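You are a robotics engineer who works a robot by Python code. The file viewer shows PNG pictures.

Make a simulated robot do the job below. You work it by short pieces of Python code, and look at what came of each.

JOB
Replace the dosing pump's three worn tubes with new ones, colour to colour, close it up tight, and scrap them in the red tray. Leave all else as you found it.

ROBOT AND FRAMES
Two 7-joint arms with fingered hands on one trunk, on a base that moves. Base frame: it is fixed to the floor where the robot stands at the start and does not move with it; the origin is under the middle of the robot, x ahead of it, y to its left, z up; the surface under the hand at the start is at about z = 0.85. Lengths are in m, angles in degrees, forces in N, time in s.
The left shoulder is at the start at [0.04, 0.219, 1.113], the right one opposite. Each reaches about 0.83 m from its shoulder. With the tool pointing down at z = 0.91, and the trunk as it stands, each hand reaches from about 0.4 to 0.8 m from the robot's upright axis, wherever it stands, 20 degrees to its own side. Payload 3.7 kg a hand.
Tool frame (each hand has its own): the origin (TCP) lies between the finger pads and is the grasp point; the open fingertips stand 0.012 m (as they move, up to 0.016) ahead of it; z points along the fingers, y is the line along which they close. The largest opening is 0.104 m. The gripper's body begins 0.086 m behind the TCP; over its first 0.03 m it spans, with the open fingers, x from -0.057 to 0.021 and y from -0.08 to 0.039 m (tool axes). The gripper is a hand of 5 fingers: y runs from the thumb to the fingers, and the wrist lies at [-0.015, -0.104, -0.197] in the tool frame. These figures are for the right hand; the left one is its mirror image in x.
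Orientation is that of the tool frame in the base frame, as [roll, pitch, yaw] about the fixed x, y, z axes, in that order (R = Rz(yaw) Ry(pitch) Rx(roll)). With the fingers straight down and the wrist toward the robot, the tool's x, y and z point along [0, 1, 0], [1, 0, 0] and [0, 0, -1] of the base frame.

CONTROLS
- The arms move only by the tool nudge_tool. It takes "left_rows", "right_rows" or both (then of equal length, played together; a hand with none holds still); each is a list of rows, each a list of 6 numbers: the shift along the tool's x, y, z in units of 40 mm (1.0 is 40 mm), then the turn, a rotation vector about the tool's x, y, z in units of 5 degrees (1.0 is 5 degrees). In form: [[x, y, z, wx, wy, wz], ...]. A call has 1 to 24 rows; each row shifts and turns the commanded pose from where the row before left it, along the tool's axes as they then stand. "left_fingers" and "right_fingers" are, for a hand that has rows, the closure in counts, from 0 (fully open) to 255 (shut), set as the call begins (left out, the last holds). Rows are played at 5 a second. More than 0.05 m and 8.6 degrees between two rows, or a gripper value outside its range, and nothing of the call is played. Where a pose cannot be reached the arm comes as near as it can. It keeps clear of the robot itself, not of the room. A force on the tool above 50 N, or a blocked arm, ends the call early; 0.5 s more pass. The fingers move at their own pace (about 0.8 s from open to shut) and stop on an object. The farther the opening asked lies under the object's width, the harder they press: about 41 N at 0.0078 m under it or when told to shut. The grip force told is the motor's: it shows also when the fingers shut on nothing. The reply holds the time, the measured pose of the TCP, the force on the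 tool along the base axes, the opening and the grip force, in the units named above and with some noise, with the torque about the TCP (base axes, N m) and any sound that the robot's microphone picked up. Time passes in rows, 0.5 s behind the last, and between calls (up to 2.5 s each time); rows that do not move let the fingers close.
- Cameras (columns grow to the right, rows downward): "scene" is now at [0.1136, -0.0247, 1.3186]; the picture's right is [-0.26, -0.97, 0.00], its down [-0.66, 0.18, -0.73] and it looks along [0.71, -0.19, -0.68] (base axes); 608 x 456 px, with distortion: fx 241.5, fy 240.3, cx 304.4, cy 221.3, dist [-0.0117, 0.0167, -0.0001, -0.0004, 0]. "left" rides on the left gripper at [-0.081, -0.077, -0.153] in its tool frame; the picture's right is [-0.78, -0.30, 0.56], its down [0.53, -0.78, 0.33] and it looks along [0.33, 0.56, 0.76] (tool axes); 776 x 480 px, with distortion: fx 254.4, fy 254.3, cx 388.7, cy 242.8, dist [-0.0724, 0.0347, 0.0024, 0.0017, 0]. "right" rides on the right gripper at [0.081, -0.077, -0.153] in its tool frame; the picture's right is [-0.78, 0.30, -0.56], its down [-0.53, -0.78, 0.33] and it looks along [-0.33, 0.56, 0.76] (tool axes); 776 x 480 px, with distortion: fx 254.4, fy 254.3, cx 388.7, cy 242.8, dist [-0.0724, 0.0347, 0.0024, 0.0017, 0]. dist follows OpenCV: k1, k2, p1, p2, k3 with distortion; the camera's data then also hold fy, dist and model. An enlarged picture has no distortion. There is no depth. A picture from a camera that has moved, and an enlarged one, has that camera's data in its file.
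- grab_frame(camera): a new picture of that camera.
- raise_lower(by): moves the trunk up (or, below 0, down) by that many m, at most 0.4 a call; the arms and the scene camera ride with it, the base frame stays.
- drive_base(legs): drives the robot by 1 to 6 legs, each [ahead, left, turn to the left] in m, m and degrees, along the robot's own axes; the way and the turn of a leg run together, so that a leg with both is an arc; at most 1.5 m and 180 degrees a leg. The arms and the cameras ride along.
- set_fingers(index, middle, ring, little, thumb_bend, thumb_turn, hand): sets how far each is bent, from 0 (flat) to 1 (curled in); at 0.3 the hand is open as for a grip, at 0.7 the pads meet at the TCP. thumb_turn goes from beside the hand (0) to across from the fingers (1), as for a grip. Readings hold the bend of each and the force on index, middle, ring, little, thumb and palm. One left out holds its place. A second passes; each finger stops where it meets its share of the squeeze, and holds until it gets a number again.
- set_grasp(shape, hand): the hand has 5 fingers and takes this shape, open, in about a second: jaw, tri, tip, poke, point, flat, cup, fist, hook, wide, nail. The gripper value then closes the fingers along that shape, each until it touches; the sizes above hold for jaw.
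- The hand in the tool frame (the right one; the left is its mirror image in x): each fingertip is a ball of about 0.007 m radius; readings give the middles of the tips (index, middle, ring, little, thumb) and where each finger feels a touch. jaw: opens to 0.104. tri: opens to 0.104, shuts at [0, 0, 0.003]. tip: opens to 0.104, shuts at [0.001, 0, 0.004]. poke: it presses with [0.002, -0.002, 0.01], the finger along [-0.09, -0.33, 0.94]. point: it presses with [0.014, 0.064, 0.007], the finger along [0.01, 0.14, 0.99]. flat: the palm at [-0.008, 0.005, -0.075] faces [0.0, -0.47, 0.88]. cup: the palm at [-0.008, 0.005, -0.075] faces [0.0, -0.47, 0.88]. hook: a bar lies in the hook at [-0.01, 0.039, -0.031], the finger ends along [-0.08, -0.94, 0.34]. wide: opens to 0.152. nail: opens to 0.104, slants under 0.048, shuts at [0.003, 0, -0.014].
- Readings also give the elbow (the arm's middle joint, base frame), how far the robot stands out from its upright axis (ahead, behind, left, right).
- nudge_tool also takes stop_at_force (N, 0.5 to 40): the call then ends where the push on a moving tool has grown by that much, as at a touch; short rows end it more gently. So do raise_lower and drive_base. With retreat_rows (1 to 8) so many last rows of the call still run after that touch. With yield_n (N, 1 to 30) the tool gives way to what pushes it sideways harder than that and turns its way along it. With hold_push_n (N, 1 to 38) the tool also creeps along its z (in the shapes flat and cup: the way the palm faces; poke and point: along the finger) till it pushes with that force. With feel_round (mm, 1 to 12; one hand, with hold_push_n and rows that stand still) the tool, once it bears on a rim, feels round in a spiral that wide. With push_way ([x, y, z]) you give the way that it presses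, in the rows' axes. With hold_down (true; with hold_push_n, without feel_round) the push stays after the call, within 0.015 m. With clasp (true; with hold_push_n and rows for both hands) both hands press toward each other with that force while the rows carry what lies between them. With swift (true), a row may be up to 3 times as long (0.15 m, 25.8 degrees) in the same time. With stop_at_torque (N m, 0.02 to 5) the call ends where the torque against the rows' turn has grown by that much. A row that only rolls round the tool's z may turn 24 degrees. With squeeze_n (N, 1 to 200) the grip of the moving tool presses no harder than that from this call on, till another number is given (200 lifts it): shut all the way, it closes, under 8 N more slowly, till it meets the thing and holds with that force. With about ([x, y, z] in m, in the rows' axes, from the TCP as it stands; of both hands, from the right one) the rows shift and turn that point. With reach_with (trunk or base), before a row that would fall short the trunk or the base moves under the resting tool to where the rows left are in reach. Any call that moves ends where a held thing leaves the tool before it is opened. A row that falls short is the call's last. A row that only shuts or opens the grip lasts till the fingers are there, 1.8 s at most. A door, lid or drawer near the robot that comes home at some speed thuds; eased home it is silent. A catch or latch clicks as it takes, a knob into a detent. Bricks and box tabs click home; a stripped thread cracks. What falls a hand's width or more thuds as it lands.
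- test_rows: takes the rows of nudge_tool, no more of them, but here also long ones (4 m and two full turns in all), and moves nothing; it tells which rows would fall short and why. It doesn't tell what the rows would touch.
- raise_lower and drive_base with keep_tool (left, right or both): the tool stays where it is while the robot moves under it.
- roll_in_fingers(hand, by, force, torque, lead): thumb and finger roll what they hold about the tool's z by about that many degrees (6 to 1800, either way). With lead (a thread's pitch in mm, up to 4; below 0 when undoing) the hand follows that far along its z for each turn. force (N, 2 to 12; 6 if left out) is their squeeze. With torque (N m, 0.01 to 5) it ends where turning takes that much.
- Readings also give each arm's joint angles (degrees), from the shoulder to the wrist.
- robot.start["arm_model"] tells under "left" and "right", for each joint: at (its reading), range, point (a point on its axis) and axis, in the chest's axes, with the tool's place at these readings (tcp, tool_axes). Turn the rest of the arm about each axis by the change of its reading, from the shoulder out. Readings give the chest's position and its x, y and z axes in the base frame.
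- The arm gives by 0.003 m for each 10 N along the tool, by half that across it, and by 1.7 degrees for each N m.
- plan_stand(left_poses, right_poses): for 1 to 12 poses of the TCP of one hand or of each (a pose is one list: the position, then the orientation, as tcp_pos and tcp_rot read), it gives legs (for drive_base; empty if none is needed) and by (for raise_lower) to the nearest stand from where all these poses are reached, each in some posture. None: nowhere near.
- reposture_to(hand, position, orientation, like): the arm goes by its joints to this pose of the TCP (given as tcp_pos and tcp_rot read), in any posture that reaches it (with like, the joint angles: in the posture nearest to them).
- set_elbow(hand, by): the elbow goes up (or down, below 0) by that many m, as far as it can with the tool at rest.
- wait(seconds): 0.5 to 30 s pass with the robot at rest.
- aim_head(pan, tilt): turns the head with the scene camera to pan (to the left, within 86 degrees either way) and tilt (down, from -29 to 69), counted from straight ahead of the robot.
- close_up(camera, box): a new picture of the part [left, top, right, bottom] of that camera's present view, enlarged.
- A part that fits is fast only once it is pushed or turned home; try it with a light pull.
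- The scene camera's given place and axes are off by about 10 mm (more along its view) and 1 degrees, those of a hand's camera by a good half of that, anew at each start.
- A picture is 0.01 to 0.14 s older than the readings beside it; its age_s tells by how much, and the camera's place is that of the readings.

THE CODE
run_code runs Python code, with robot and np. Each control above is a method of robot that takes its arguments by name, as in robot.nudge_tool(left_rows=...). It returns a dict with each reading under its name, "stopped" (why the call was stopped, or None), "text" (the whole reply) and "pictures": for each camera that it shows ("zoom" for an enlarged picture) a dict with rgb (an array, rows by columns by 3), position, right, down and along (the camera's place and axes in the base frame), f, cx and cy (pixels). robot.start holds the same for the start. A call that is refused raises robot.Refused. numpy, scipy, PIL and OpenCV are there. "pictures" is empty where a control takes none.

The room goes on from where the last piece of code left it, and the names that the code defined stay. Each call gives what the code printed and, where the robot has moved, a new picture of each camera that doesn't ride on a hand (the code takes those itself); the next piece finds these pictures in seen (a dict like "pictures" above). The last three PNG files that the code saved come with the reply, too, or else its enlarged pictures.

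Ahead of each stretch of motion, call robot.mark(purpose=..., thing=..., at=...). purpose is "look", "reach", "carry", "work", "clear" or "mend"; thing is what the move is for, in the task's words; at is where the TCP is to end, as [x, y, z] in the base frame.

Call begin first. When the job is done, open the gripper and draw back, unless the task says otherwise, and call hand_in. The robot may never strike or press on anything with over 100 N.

Request:
begin()

```text
The code runs in /workdir/runs/start0.
clock: 0.0
left_tcp_pos: [0.4912, 0.1673, 1.0996]
left_tcp_rot: [-179.9, -0.1, 90.0]
left_contact_force: [0.7, 0.0, 0.3]
left_moment: [0.03, 0.05, -0.05]
left_opening: 0.1039
left_grasp_force: 0.1
left_shape: jaw
left_bend: [0.3, 0.3, 0.3, 0.3, 0.3, 0.97]
left_finger forces: [0.0, 0.0, 0.0, 0.0, 0.0, 0.0]
left_fingertips: [[-0.0061, 0.0573, 0.0026], [0.0105, 0.0588, 0.0036], [0.0277, 0.0597, -0.0004], [0.0428, 0.0564, -0.0193], [0.0001, -0.0593, 0.0014]]
left_joint angles: [85.5, 35.1, -45.8, 107.9, 61.2, -113.8, 53.3]
left_elbow: [0.3082, 0.3875, 1.1052]
right_tcp_pos: [0.4948, -0.2106, 1.1076]
right_tcp_rot: [-179.8, 0.0, 90.0]
right_contact_force: [-0.8, -0.5, 0.4]
right_moment: [0.02, 0.01, 0.02]
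right_opening: 0.104
right_grasp_force: 0.1
right_shape: jaw
right_bend: [0.3, 0.3, 0.3, 0.3, 0.3, 0.97]
right_finger forces: [0.0, 0.0, 0.0, 0.0, 0.0, 0.0]
right_fingertips: [[0.0057, 0.0583, 0.0025], [-0.0104, 0.059, 0.0041], [-0.0278, 0.0598, 0.0005], [-0.0429, 0.0564, -0.0194], [-0.0001, -0.0593, 0.0023]]
right_joint angles: [90.8, 44.6, -51.7, 106.3, -111.8, 106.6, -130.1]
right_elbow: [0.2782, -0.4311, 1.1302]
trunk travel left (down, up): [-0.35, 0.121]
robot x, y, heading: [-0.0014, 0.0056, -0.1]
stands out: [0.571, 0.373, 0.467, 0.509]
chest position: [0.0028, 0.0008, 1.1131]
chest axes: [[1.0, 0.0, -0.0022], [0.0, 1.0, 0.0003], [0.0022, -0.0003, 1.0]]
head pan, tilt: [-15.0, 43.0]
at 0 s; pictures: scene
```

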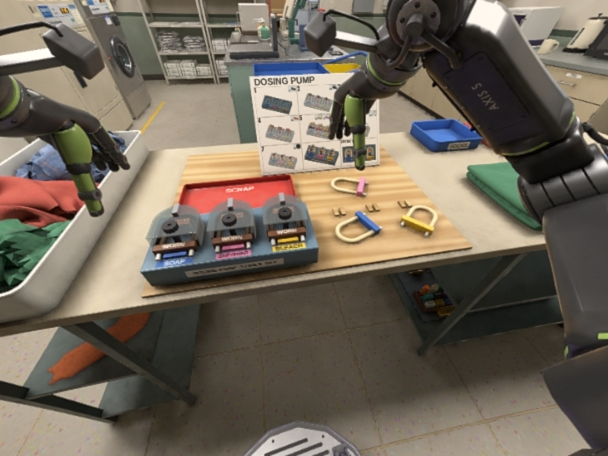

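```python
from PIL import Image
import os
print(robot.start.keys())
def save(p,name):
    Image.fromarray(p['rgb']).save(name)
def cu(cam,box,name):
    r=robot.close_up(camera=cam,box=box)
    p=r['pictures']['zoom']; save(p,name); return p
p1=cu('scene',[245,65,385,180],'a.png')
p2=cu('scene',[135,175,325,300],'b.png')
p3=cu('scene',[315,165,455,260],'c.png')
print({k:v for k,v in p1.items() if k!='rgb'},p1['rgb'].shape)
print(robot.start['arm_model'])
```

```text
dict_keys(['stopped', 'text', 'clock', 'left_tcp_pos', 'left_tcp_rot', 'left_contact_force', 'left_moment', 'left_opening', 'left_grasp_force', 'left_shape', 'left_bend', 'left_finger forces', 'left_fingertips', 'left_joint angles', 'left_elbow', 'right_tcp_pos', 'right_tcp_rot', 'right_contact_force', 'right_moment', 'right_opening', 'right_grasp_force', 'right_shape', 'right_bend', 'right_finger forces', 'right_fingertips', 'right_joint angles', 'right_elbow', 'trunk travel left (down, up)', 'robot x, y, heading', 'stands out', 'chest position', 'chest axes', 'head pan, tilt', 'pictures', 'arm_model'])
{'position': array([ 0.1136, -0.0247,  1.3186]), 'right': array([-2.592e-01, -9.658e-01,  3.000e-04]), 'down': array([-0.6598,  0.1769, -0.7303]), 'along': array([ 0.7053, -0.1895, -0.6831]), 'f': 947.5, 'cx': 262.1, 'cy': 617.2, 'age_s': 0.102} (454, 608, 3)
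{'left': {'at': [85.46, 35.11, -45.75, 107.88, 61.21, -113.76, 53.34], 'range': [[-66.0, 170.0], [-23.0, 147.0], [-147.0, 147.0], [2.0, 144.0], [-164.0, 164.0], [-115.0, 115.0], [-172.0, 172.0]], 'point': [[0.0375, 0.1509, 0.0006], [0.0375, 0.2194, 0.0006], [0.1152, 0.2742, -0.0054], [0.3055, 0.3902, -0.0061], [0.3419, 0.3287, 0.0578], [0.38, 0.1826, 0.1875], [0.4133, 0.1826, 0.1437]], 'axis': [[0.0, -1.0, 0.0003], [0.0769, 0.0003, 0.997], [-0.8156, -0.5752, 0.0631], [0.3451, -0.571, -0.7449], [-0.1916, 0.7341, -0.6514], [-0.6391, -0.5971, -0.4848], [-0.6045, 0.0002, 0.7966]], 'slides': [False, False, False, False, False, False, False], 'tcp': [0.4851, 0.1675, -0.0094], 'tool_axes': [[0.0, 1.0, -0.0002], [1.0, 0.0, 0.0034], [0.0034, -0.0002, -1.0]]}, 'right': {'at': [90.85, 44.59, -51.73, 106.25, -111.75, 106.55, -130.1], 'range': [[-66.0, 170.0], [-23.0, 147.0], [-147.0, 147.0], [2.0, 144.0], [-164.0, 164.0], [-115.0, 115.0], [-172.0, 172.0]], 'point': [[0.0375, -0.1503, 0.0007], [0.0375, -0.2189, 0.0007], [0.1053, -0.2857, 0.0019], [0.2742, -0.4303, 0.0172], [0.3209, -0.372, 0.0772], [0.3845, -0.2259, 0.1966], [0.4178, -0.226, 0.1528]], 'axis': [[0.0, -1.0, 0.0003], [0.017, -0.0003, -0.9999], [0.7121, -0.702, 0.0123], [-0.4481, -0.4409, 0.7777], [0.3196, 0.7334, 0.5999], [-0.6094, 0.644, -0.4626], [0.6045, -0.0003, -0.7966]], 'slides': [False, False, False, False, False, False, False], 'tcp': [0.4896, -0.211, -0.0003], 'tool_axes': [[0.0, 1.0, -0.0003], [1.0, 0.0, 0.0033], [0.0033, -0.0003, -1.0]]}}
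at 0 s; pictures: a.png, b.png, c.png
```

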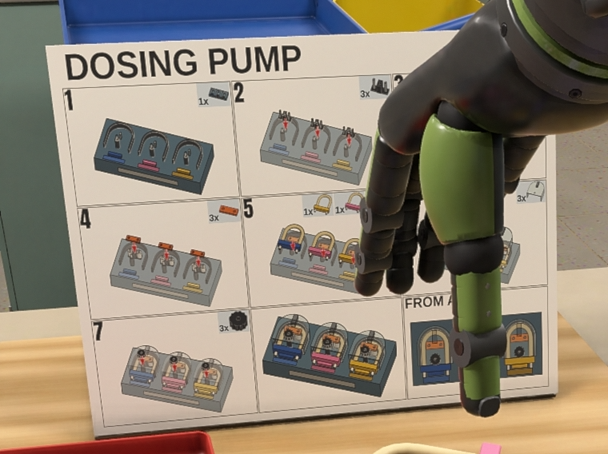

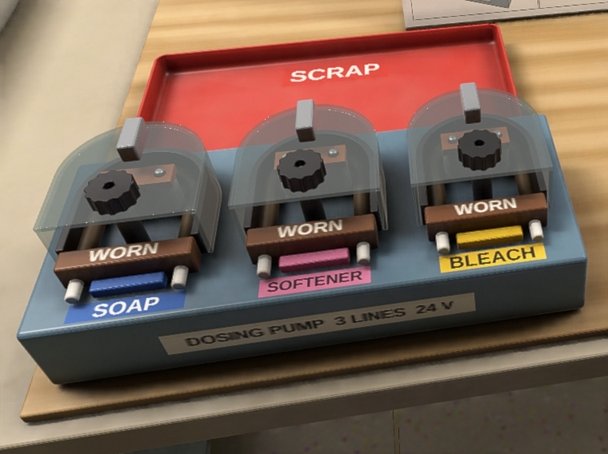

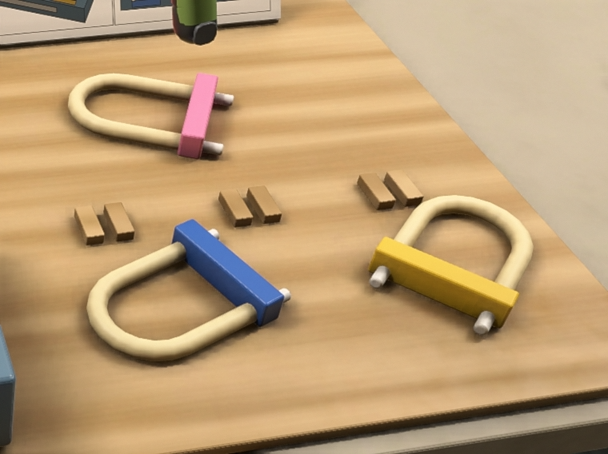

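```python
L=robot.grab_frame(camera='left')['pictures']['left']; save(L,'a.png')
Rr=robot.grab_frame(camera='right')['pictures']['right']; save(Rr,'b.png')
print({k:v for k,v in L.items() if k!='rgb'})
print({k:v for k,v in Rr.items() if k!='rgb'})
print({k:v for k,v in robot.start['pictures']['scene'].items() if k!='rgb'})
```

```text
{'position': array([0.4123, 0.0854, 1.2531]), 'right': array([-0.297 , -0.7762, -0.5561]), 'down': array([-0.777 ,  0.5349, -0.3317]), 'along': array([ 0.5549,  0.3336, -0.7621]), 'f': 254.4, 'cx': 388.7, 'cy': 242.8, 'fy': 254.3, 'dist': array([-0.0724,  0.0347,  0.0024,  0.0017,  0.    ]), 'model': 'radial', 'age_s': 0.096}
{'position': array([ 0.4183, -0.1304,  1.2615]), 'right': array([ 0.2965, -0.7761,  0.5565]), 'down': array([-0.7775, -0.5345, -0.3312]), 'along': array([ 0.5546, -0.3345, -0.762 ]), 'f': 254.4, 'cx': 388.7, 'cy': 242.8, 'fy': 254.3, 'dist': array([-0.0724,  0.0347,  0.0024,  0.0017,  0.    ]), 'model': 'radial', 'age_s': 0.093}
{'position': array([ 0.1136, -0.0247,  1.3186]), 'right': array([-2.592e-01, -9.658e-01,  3.000e-04]), 'down': array([-0.6598,  0.1769, -0.7303]), 'along': array([ 0.7053, -0.1895, -0.6831]), 'f': 241.5, 'cx': 304.4, 'cy': 221.3, 'fy': 240.3, 'dist': array([-0.0117,  0.0167, -0.0001, -0.0004,  0.    ]), 'model': 'radial', 'age_s': 0.102}
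at 0 s; pictures: a.png, b.png
```

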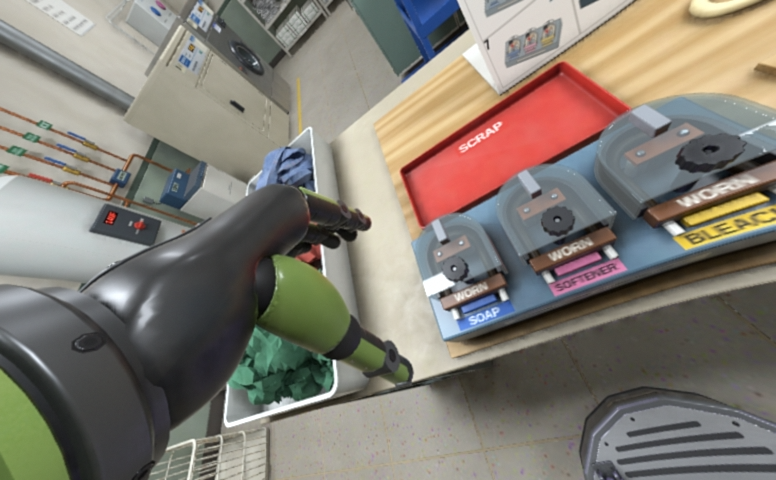

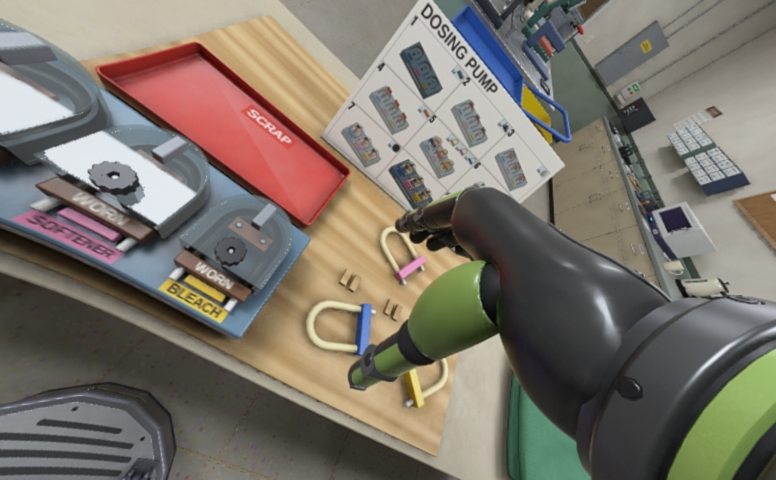

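```python
p1=cu('right',[320,0,580,220],'a.png')
p2=cu('scene',[250,90,320,135],'b.png')
p3=cu('scene',[255,125,335,178],'c.png')
```

```text
at 0 s; pictures: a.png, b.png, c.png
```

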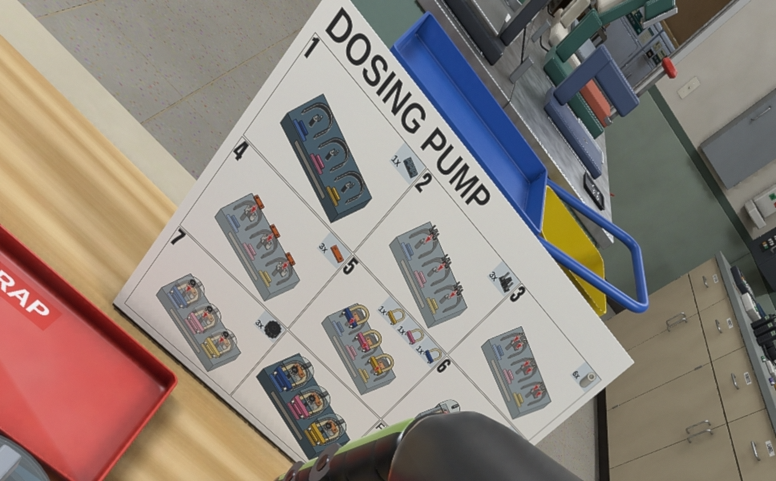

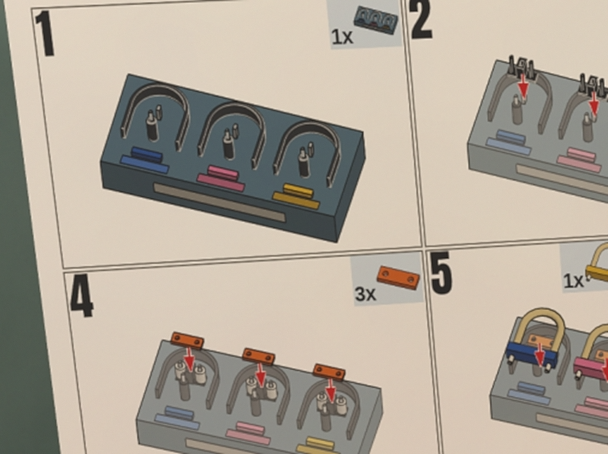

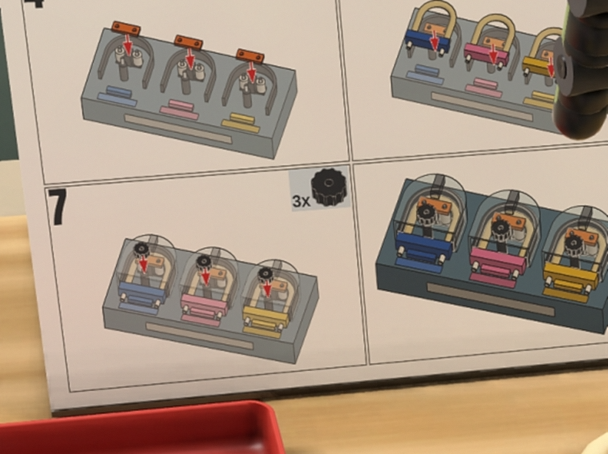

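```python
p1=cu('left',[580,70,776,260],'a.png')
p2=cu('right',[160,185,310,335],'b.png')
p3=cu('left',[405,195,525,335],'c.png')
```

```text
at 0 s; pictures: a.png, b.png, c.png
```

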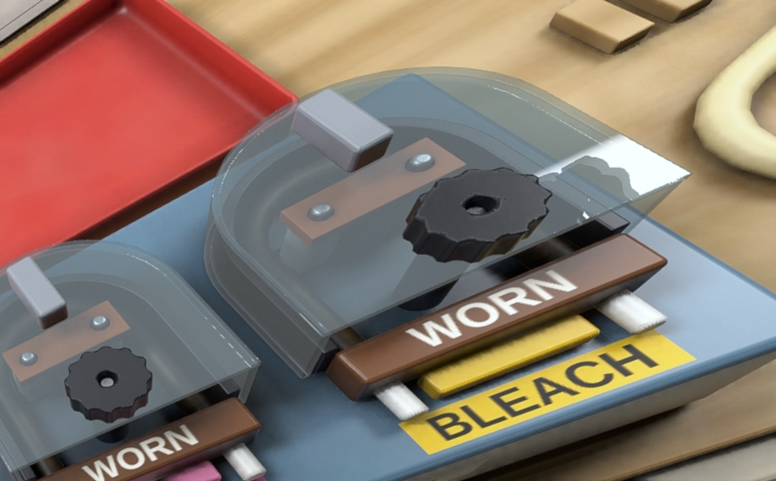

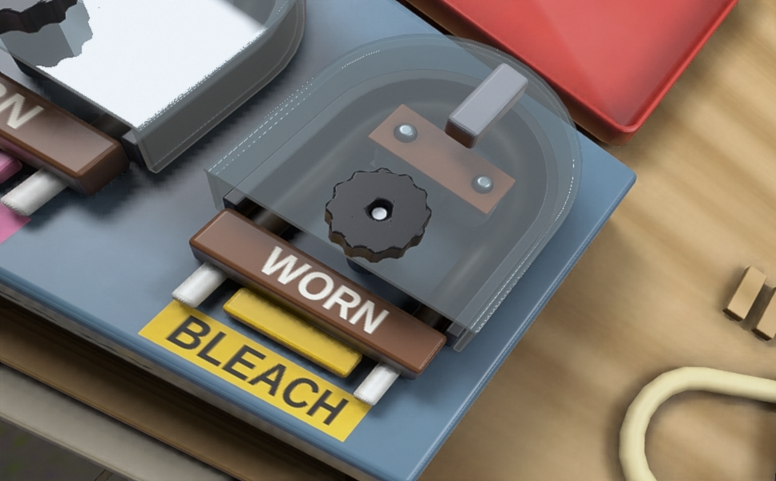

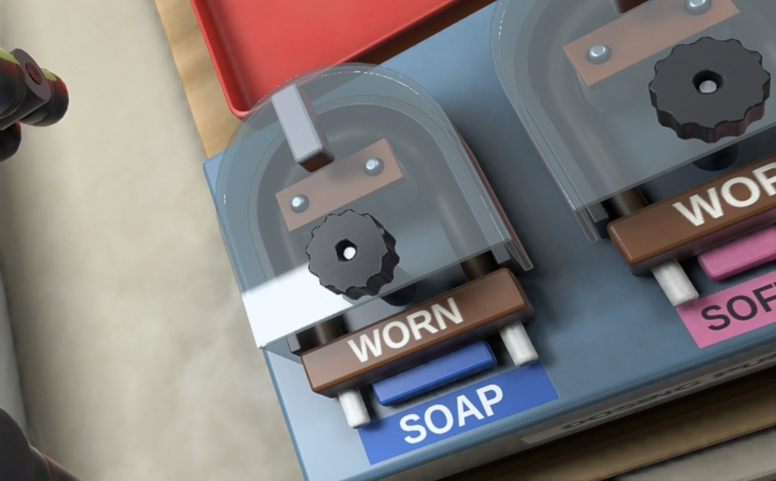

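```python
p1=cu('scene',[140,195,220,275],'a.png')
p2=cu('scene',[250,185,320,260],'b.png')
p3=cu('right',[295,240,435,370],'c.png')
```

```text
at 0 s; pictures: a.png, b.png, c.png
```

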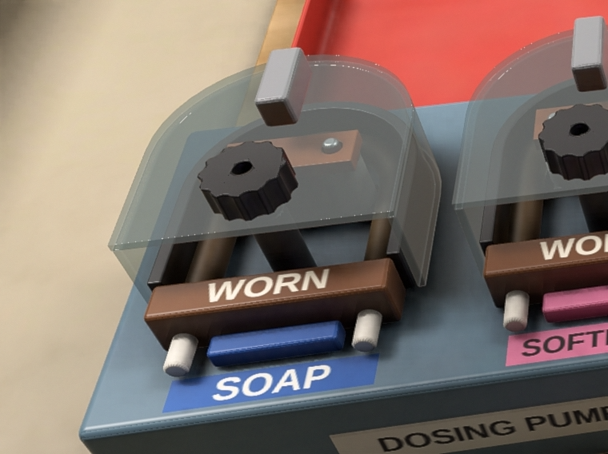

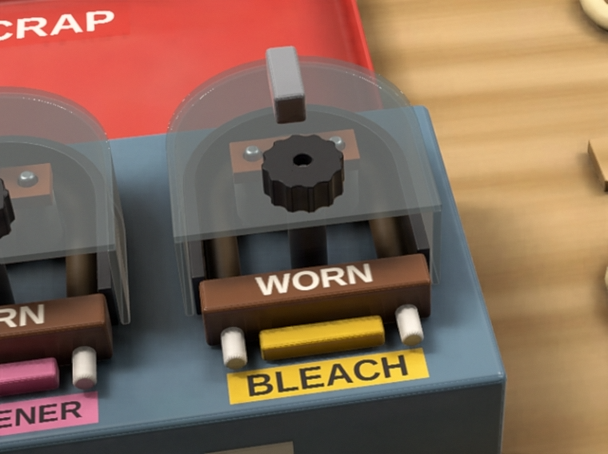

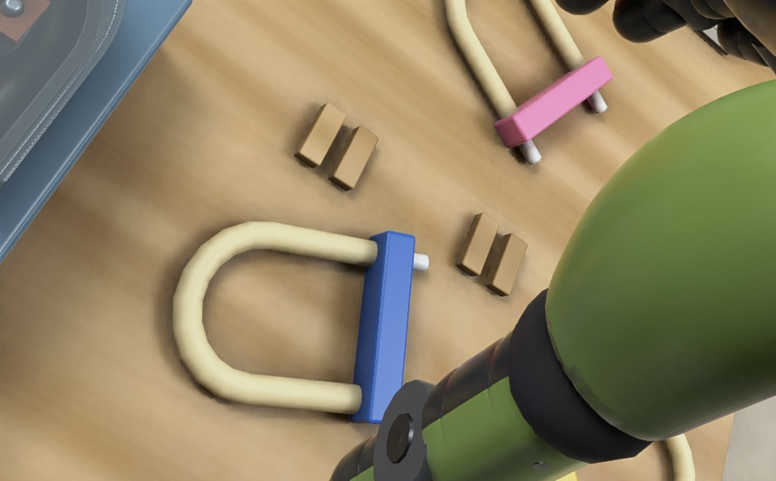

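```python
import cv2
from scipy.spatial.transform import Rotation as Rot
from scipy.optimize import least_squares
P={}
def cu(cam,box,name,key=None):
    r=robot.close_up(camera=cam,box=box)
    p=r['pictures']['zoom']; p['cam']=cam
    if name: save(p,name)
    if key: P[key]=p
    return p
def ray(p,u,v):
    if 'dist' in p:
        K=np.array([[p['f'],0,p['cx']],[0,p.get('fy',p['f']),p['cy']],[0,0,1]])
        x,y=cv2.undistortPoints(np.array([[[u,v]]],float),K,np.array(p['dist']))[0,0]
    else:
        x=(u-p['cx'])/p['f']; y=(v-p['cy'])/p['f']
    d=p['right']*x+p['down']*y+p['along']
    return np.array(p['position']),d/np.linalg.norm(d)
def onz(p,u,v,z):
    o,d=ray(p,u,v); return o+d*(z-o[2])/d[2]
def tri(*obs):
    A=np.zeros((3,3));b=np.zeros(3);rs=[]
    for p,u,v in obs:
        o,d=ray(p,u,v);M=np.eye(3)-np.outer(d,d);A+=M;b+=M@o;rs.append((o,M))
    X=np.linalg.solve(A,b)
    return X,[round(float(np.linalg.norm(M@(X-o)))*1000,1) for o,M in rs]
def proj(p,X):
    X=np.atleast_2d(X)-p['position']
    c=np.stack([X@p['right'],X@p['down'],X@p['along']],1)
    if 'dist' in p:
        K=np.array([[p['f'],0,p['cx']],[0,p.get('fy',p['f']),p['cy']],[0,0,1]])
        return cv2.projectPoints(c,np.zeros(3),np.zeros(3),K,np.array(p['dist']))[0][:,0]
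    return np.stack([p['cx']+p['f']*c[:,0]/c[:,2],p['cy']+p['f']*c[:,1]/c[:,2]],1)
np.set_printoptions(precision=4,suppress=True,linewidth=150)
cu('left',[580,70,776,260],None,'L3'); cu('right',[160,185,310,335],None,'R3'); cu('left',[405,195,525,335],None,'L1')
cu('scene',[140,195,220,275],None,'S1'); cu('scene',[250,185,320,260],None,'S3'); cu('right',[295,240,435,370],None,'Rb')
cu('scene',[315,165,455,260],None,'Sn')
cu('scene',[195,190,270,265],'a.png','S2'); cu('left',[490,155,630,300],'b.png','L2'); cu('right',[10,115,220,275],'c.png','R2')
print(tri((P['L3'],477,207),(P['R3'],380,213)))
print(tri((P['L3'],320,211),(P['R3'],405,131),(P['S3'],252,152)))
print(tri((P['L3'],421,160),(P['R3'],483,183),(P['S3'],337,144)))
print(tri((P['L3'],482,203),(P['R3'],380,209),(P['S3'],303,159)))
print(tri((P['L1'],347,250),(P['S1'],241,167)))
```

```text
(array([ 0.5079, -0.0937,  0.9713]), [1.8, 1.8])
(array([ 0.5447, -0.077 ,  0.9523]), [1.4, 3.9, 4.2])
(array([ 0.5419, -0.1095,  0.952 ]), [1.3, 3.4, 3.6])
(array([ 0.5071, -0.0906,  0.9773]), [1.3, 3.6, 4.0])
(array([0.5274, 0.1445, 0.9796]), [4.9, 4.9])
at 0 s; pictures: a.png, b.png, c.png
```

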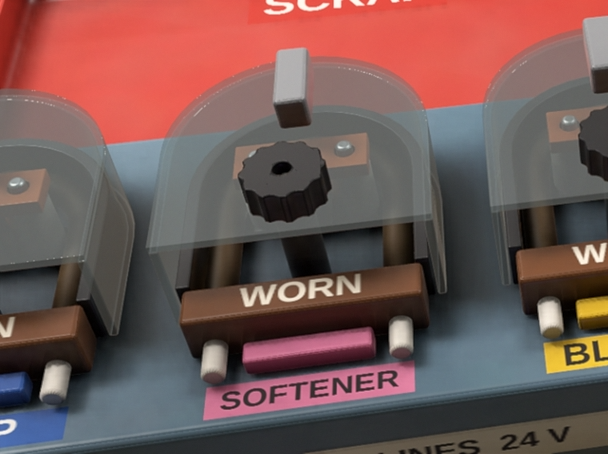

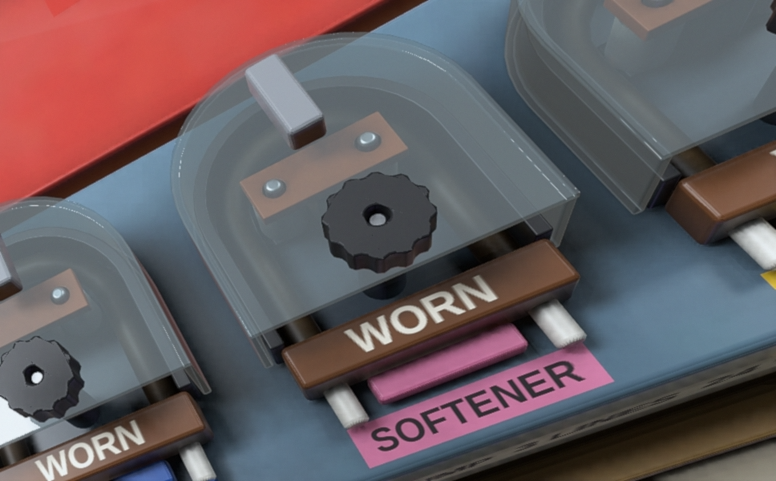

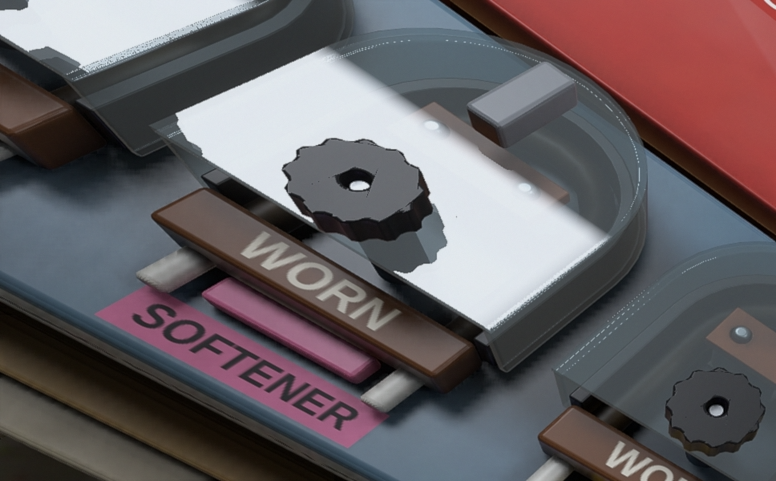

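```python
obs={
'p3l':[('L3',320,211),('R3',405,131),('S3',252,152)],
'p3r':[('L3',421,160),('R3',483,183),('S3',337,144)],
'st3':[('L3',477,208),('R3',380,213)],
'l3bl':[('L3',428,455),('R3',138,333),('S3',229,404)],
'l3br':[('L3',695,359),('R3',345,441),('S3',429,377)],
'l3tr':[('L3',659,334),('S3',423,348)],
'l3tl':[('L3',399,423),('S3',227,373)],
'c3l':[('L3',330,337),('R3',206,170),('S3',174,238)],
'c3r':[('L3',691,174),('R3',476,332),('S3',441,207)],
'bfr':[('L3',413,73),('R3',636,175),('S3',427,107)],
'p2l':[('L2',273,187),('R2',432,125)],
'p2r':[('L2',367,140),('R2',526,187),('S2',343,148)],
'st2':[('L2',377,219),('R2',360,185)],
'l2bl':[('L2',369,468),('R2',95,316),('S2',203,421)],
'l2br':[('L2',613,380),('R2',348,446),('S2',415,392)],
'c2l':[('L2',251,337),('R2',151,126),('S2',147,250)],
'c2r':[('L2',579,192),('R2',490,331),('S2',432,213)],
'p1r':[('L1',374,165),('S1',331,145)],
'l1bl':[('L1',370,465),('S1',163,412)],
'l1br':[('L1',558,398),('S1',375,385)],
'l1tl':[('L1',358,427),('S1',169,384)],
'c1l':[('L1',258,347),('S1',108,247)],
'c1r':[('L1',510,240),('S1',395,212)],
'n1':[('L1',347,250),('S1',241,167)],
'n2':[('L2',377,215),('S2',282,167),('R2',355,179)],
'n3':[('L3',482,203),('R3',380,209),('S3',303,159)],
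}
def corr(p,c):
    # c: 6-vector in camera axes (shift, rotvec)
    Rm=np.stack([p['right'],p['down'],p['along']],1)
    U,_,Vt=np.linalg.svd(Rm); Rm=U@Vt
    q=dict(p); q['position']=np.array(p['position'])+Rm@c[:3]
    Rn=Rm@Rot.from_rotvec(c[3:]).as_matrix()
    q['right'],q['down'],q['along']=Rn.T
    return q
cams=['scene','left','right']
sig={'scene':[.006,.006,.010]+[np.radians(.6)]*3,'left':[.003,.003,.005]+[np.radians(.35)]*3,'right':[.003,.003,.005]+[np.radians(.35)]*3}
def BA(obs,fixed=[],px=1.5):
    names=list(obs)
    X0=np.array([tri(*[(P[k],u,v) for k,u,v in obs[n]])[0] for n in names])
    def res(x):
        C={c:x[6*i:6*i+6] for i,c in enumerate(cams)}
        Q={k:corr(P[k],C[P[k]['cam']]) for k in P}
        X=x[18:].reshape(-1,3); r=[]
        for n,Xi in zip(names,X):
            for k,u,v in obs[n]: r+=list((proj(Q[k],Xi)[0]-[u,v])/px)
        for k,u,v,Xi,s in fixed: r+=list((proj(Q[k],Xi)[0]-[u,v])/s)
        for c in cams: r+=list(C[c]/np.array(sig[c]))
        return np.array(r)
    s=least_squares(res,np.r_[np.zeros(18),X0.ravel()],loss='soft_l1',x_scale=0.01)
    C={c:s.x[6*i:6*i+6] for i,c in enumerate(cams)}
    return C,dict(zip(names,s.x[18:].reshape(-1,3))),s
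C,X,s=BA(obs)
for c in C: print(c,C[c][:3]*1000,np.degrees(C[c][3:]))
for n in X: print(n,X[n])
print(np.sqrt(np.mean(s.fun**2)),np.abs(s.fun).max())
cu('right',[330,330,420,410],'a.png','Rt');cu('left',[350,325,440,405],'b.png','Lt');cu('scene',[325,120,385,180],'c.png','St')
```

```text
scene [ 4.0913 -0.1347  6.4018] [-0.205   0.1632  0.2037]
left [ 0.4113  2.0959 -0.0351] [-0.1407 -0.1252 -0.3345]
right [ 0.7794 -1.819  -0.5816] [-0.2264  0.1126  0.4294]
p3l [ 0.5475 -0.0794  0.9469]
p3r [ 0.5447 -0.1124  0.9462]
st3 [ 0.5093 -0.0931  0.9695]
l3bl [ 0.4542 -0.0515  0.9127]
l3br [ 0.4482 -0.1235  0.9119]
l3tr [ 0.46   -0.1238  0.9138]
l3tl [ 0.4683 -0.0531  0.9134]
c3l [ 0.4995 -0.0439  0.9545]
c3r [ 0.4916 -0.1398  0.9539]
bfr [ 0.5997 -0.1639  0.9106]
p2l [0.5579 0.0382 0.9481]
p2r [0.5553 0.0058 0.9471]
st2 [0.5198 0.0248 0.969 ]
l2bl [0.4645 0.0662 0.9126]
l2br [ 0.4584 -0.0055  0.9129]
c2l [0.5106 0.0745 0.9544]
c2r [ 0.5023 -0.0226  0.9544]
p1r [0.5652 0.1233 0.9477]
l1bl [0.4749 0.1839 0.9139]
l1br [0.4689 0.1124 0.9122]
l1tl [0.4893 0.1839 0.9121]
c1l [0.5218 0.1934 0.954 ]
c1r [0.5123 0.0956 0.9544]
n1 [0.5292 0.1424 0.9741]
n2 [0.5194 0.0248 0.9729]
n3 [ 0.509  -0.093   0.9728]
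0.5260190613492376 1.7742341140304536
at 0 s; pictures: a.png, b.png, c.png
```

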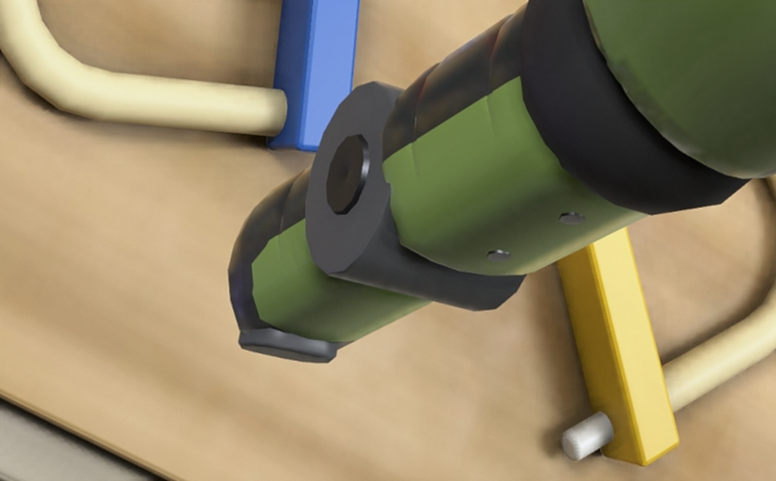

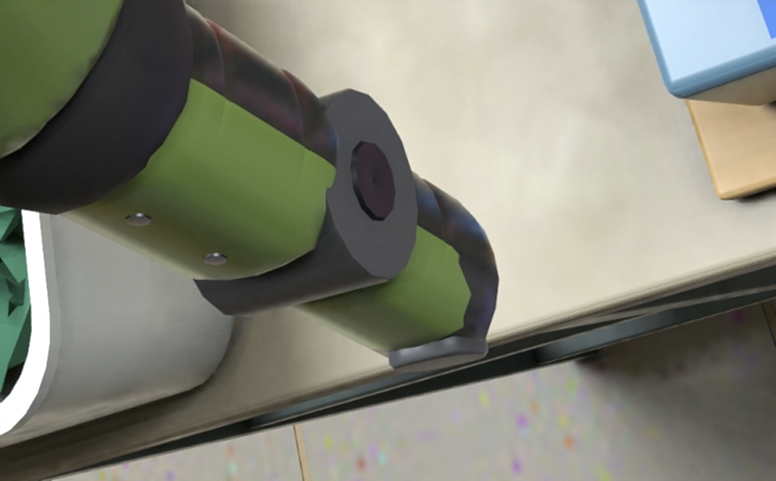

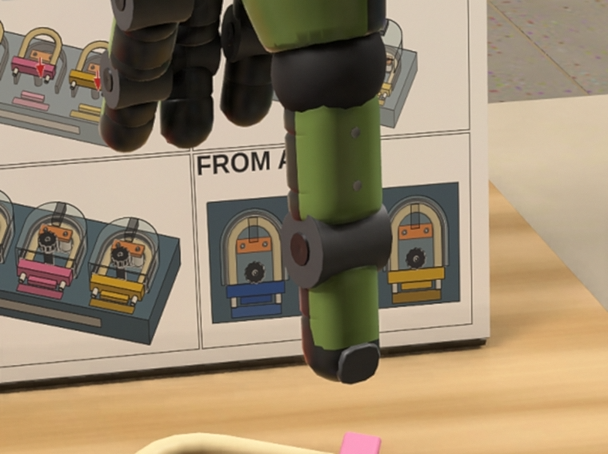

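```python
from PIL import ImageDraw
def Q(k): return corr(P[k],C[P[k]['cam']])
def RM(rpy): return Rot.from_euler('xyz',rpy,degrees=True).as_matrix()
st=robot.start
def tips(st,h): return np.array(st[h+'_tcp_pos'])+np.array(st[h+'_fingertips'])@RM(st[h+'_tcp_rot']).T
def draw(q,pts,name,r=0.007,lines=[]):
    im=Image.fromarray(q['rgb']).copy();d=ImageDraw.Draw(im)
    for Xi in pts:
        u,v=proj(q,Xi)[0]; rr=r*q['f']/np.linalg.norm(Xi-q['position'])
        d.ellipse([u-rr,v-rr,u+rr,v+rr],outline=(255,0,0)); d.point([u,v],fill=(255,0,0))
    for l in lines:
        uv=proj(q,np.array(l)); d.line([tuple(a) for a in uv],fill=(0,255,0))
    if name: im.save(name)
    return im
ims=[draw(Q('Rt'),tips(st,'right'),None),draw(Q('Lt'),tips(st,'left'),None),draw(Q('St'),tips(st,'right'),None)]
def mont(ims,name,cols=2):
    w=max(i.size[0] for i in ims);h=max(i.size[1] for i in ims);rows=(len(ims)+cols-1)//cols
    M=Image.new('RGB',(w*cols,h*rows))
    for i,im in enumerate(ims): M.paste(im,((i%cols)*w,(i//cols)*h))
    M.save(name)
mont(ims,'a.png')
yawp=np.arctan2(-(X['n1'][0]-X['n3'][0]),X['n1'][1]-X['n3'][1]); print(np.degrees(yawp))
U=np.array([np.cos(yawp),np.sin(yawp),0]);V=np.array([-np.sin(yawp),np.cos(yawp),0])
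def loc(Xi,o): return np.array([(Xi-o)@U,(Xi-o)@V,Xi[2]])
o3=X['st3']
def T3(*o): 
    Xi,e=tri(*[(Q(k),u,v) for k,u,v in o]); return Xi,loc(Xi,o3),e
print('tab front top left',T3(('L3',358,151),('R3',447,117),('S3',273,96)))
print('tab front top right',T3(('L3',393,131),('R3',473,133),('S3',303,93)))
print('tab back top left',T3(('L3',295,104),('R3',501,63),('S3',266,48)))
print('tab back top right',T3(('L3',329,88),('R3',527,80),('S3',294,45)))
print('tab front bot right',T3(('L3',386,156),('R3',470,148),('S3',305,119)))
print('bridge top FL',T3(('L3',367,381),('R3',191,241),('S3',204,313)))
print('bridge top FR',T3(('L3',667,261),('R3',420,374),('S3',430,284)))
print('bridge top BL',T3(('L3',333,353),('R3',224,208),('S3',200,281)))
print('bridge top BR',T3(('L3',625,233),('R3',446,338),('S3',425,254)))
print('bridge bot FL',T3(('L3',355,404),('S3',207,346)))
print('spig L',T3(('L3',413,414),('R3',182,299),('S3',235,361)))
print('spig R',T3(('L3',652,323),('R3',366,398),('S3',412,338)))
print('stop TL',T3(('L3',437,390),('R3',224,307),('S3',262,345)))
print('stop TR',T3(('L3',598,330),('R3',348,373),('S3',384,331)))
for n in ['p3l','p3r','c3l','c3r','l3bl','l3br','bfr']: print(n,loc(X[n],o3))
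```

```text
-4.917602377949113
tab front top left (array([ 0.5509, -0.0903,  0.9695]), array([0.0412, 0.0064, 0.9695]), [0.2, 0.5, 0.4])
tab front top right (array([ 0.5502, -0.1011,  0.9696]), array([ 0.0415, -0.0045,  0.9696]), [0.2, 0.4, 0.4])
tab back top left (array([ 0.5824, -0.0933,  0.969 ]), array([0.0729, 0.0061, 0.969 ]), [1.0, 1.1, 0.1])
tab back top right (array([ 0.5813, -0.1043,  0.9689]), array([ 0.0728, -0.0049,  0.9689]), [0.3, 0.3, 0.3])
tab front bot right (array([ 0.5498, -0.1016,  0.9567]), array([ 0.0411, -0.005 ,  0.9567]), [0.5, 0.3, 0.3])
bridge top FL (array([ 0.4833, -0.0492,  0.9314]), array([-0.0296,  0.0415,  0.9314]), [0.7, 0.1, 0.6])
bridge top FR (array([ 0.4759, -0.1317,  0.9307]), array([-0.0299, -0.0413,  0.9307]), [0.4, 0.5, 0.5])
bridge top BL (array([ 0.498 , -0.0497,  0.9324]), array([-0.015 ,  0.0423,  0.9324]), [0.8, 0.8, 0.2])
bridge top BR (array([ 0.4903, -0.1329,  0.9319]), array([-0.0155, -0.0412,  0.9319]), [0.2, 0.3, 0.4])
bridge bot FL (array([ 0.4816, -0.0479,  0.915 ]), array([-0.0315,  0.0426,  0.915 ]), [0.1, 0.1])
spig L (array([ 0.4681, -0.0562,  0.9192]), array([-0.0442,  0.0333,  0.9192]), [0.2, 0.2, 0.2])
spig R (array([ 0.4626, -0.1212,  0.9188]), array([-0.044 , -0.032 ,  0.9188]), [0.4, 0.2, 0.6])
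stop TL (array([ 0.4716, -0.0671,  0.9202]), array([-0.0397,  0.0227,  0.9202]), [0.7, 0.9, 0.3])
stop TR (array([ 0.4678, -0.1115,  0.9193]), array([-0.0397, -0.0219,  0.9193]), [0.1, 0.1, 0.1])
p3l [0.037  0.0169 0.9469]
p3r [ 0.037  -0.0161  0.9462]
c3l [-0.0139  0.0482  0.9545]
c3r [-0.0135 -0.0481  0.9539]
l3bl [-0.0584  0.0367  0.9127]
l3br [-0.0582 -0.0355  0.9119]
bfr [ 0.0961 -0.0628  0.9106]
at 0 s; pictures: a.png
```

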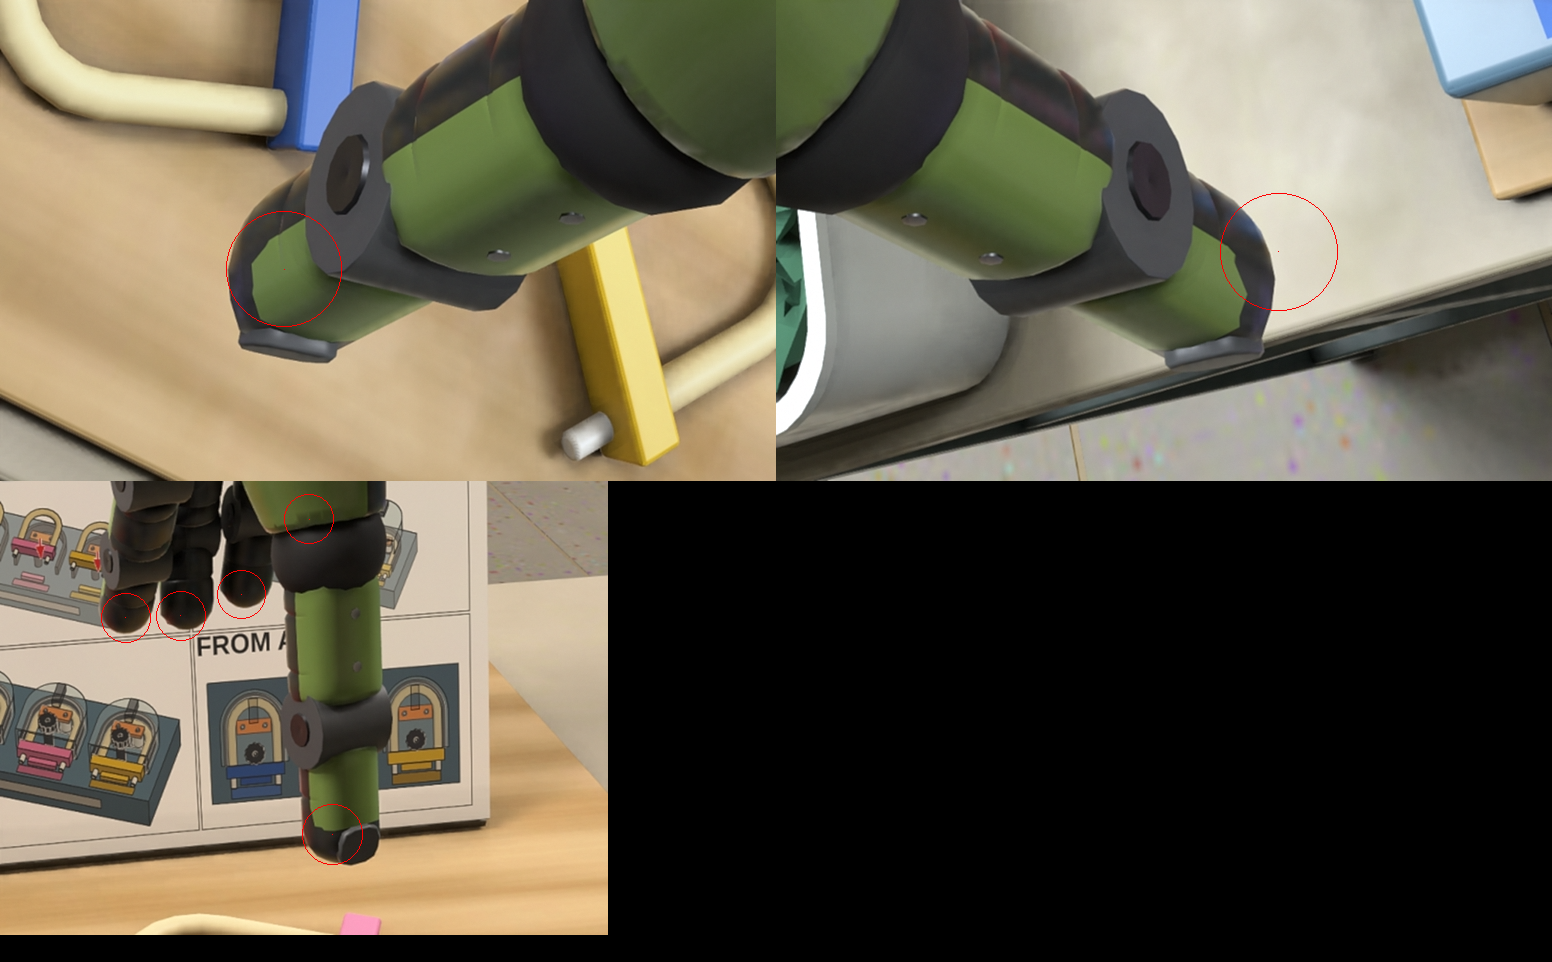

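```python
for i in range(3):
    r=robot.grab_frame(camera='left'); print(r.get('left_tcp_pos'),r.get('left_tcp_rot'),r['pictures']['left']['position'],r.get('right_tcp_pos'))
print(r.keys())
cu('scene',[50,125,150,225],'a.png','Slt');cu('right',[385,190,475,270],None,'Rf');cu('left',[295,185,385,265],None,'Lf')
mont([draw(Q('Slt'),tips(st,'left'),None),draw(Q('Rf'),tips(st,'right'),None),draw(Q('Lf'),tips(st,'left'),None)],'b.png')
```

```text
None None [0.4123 0.0854 1.2531] None
None None [0.4123 0.0854 1.2531] None
None None [0.4123 0.0854 1.2531] None
dict_keys(['stopped', 'text', 'taken', 'pictures'])
at 0 s; pictures: a.png, b.png
```

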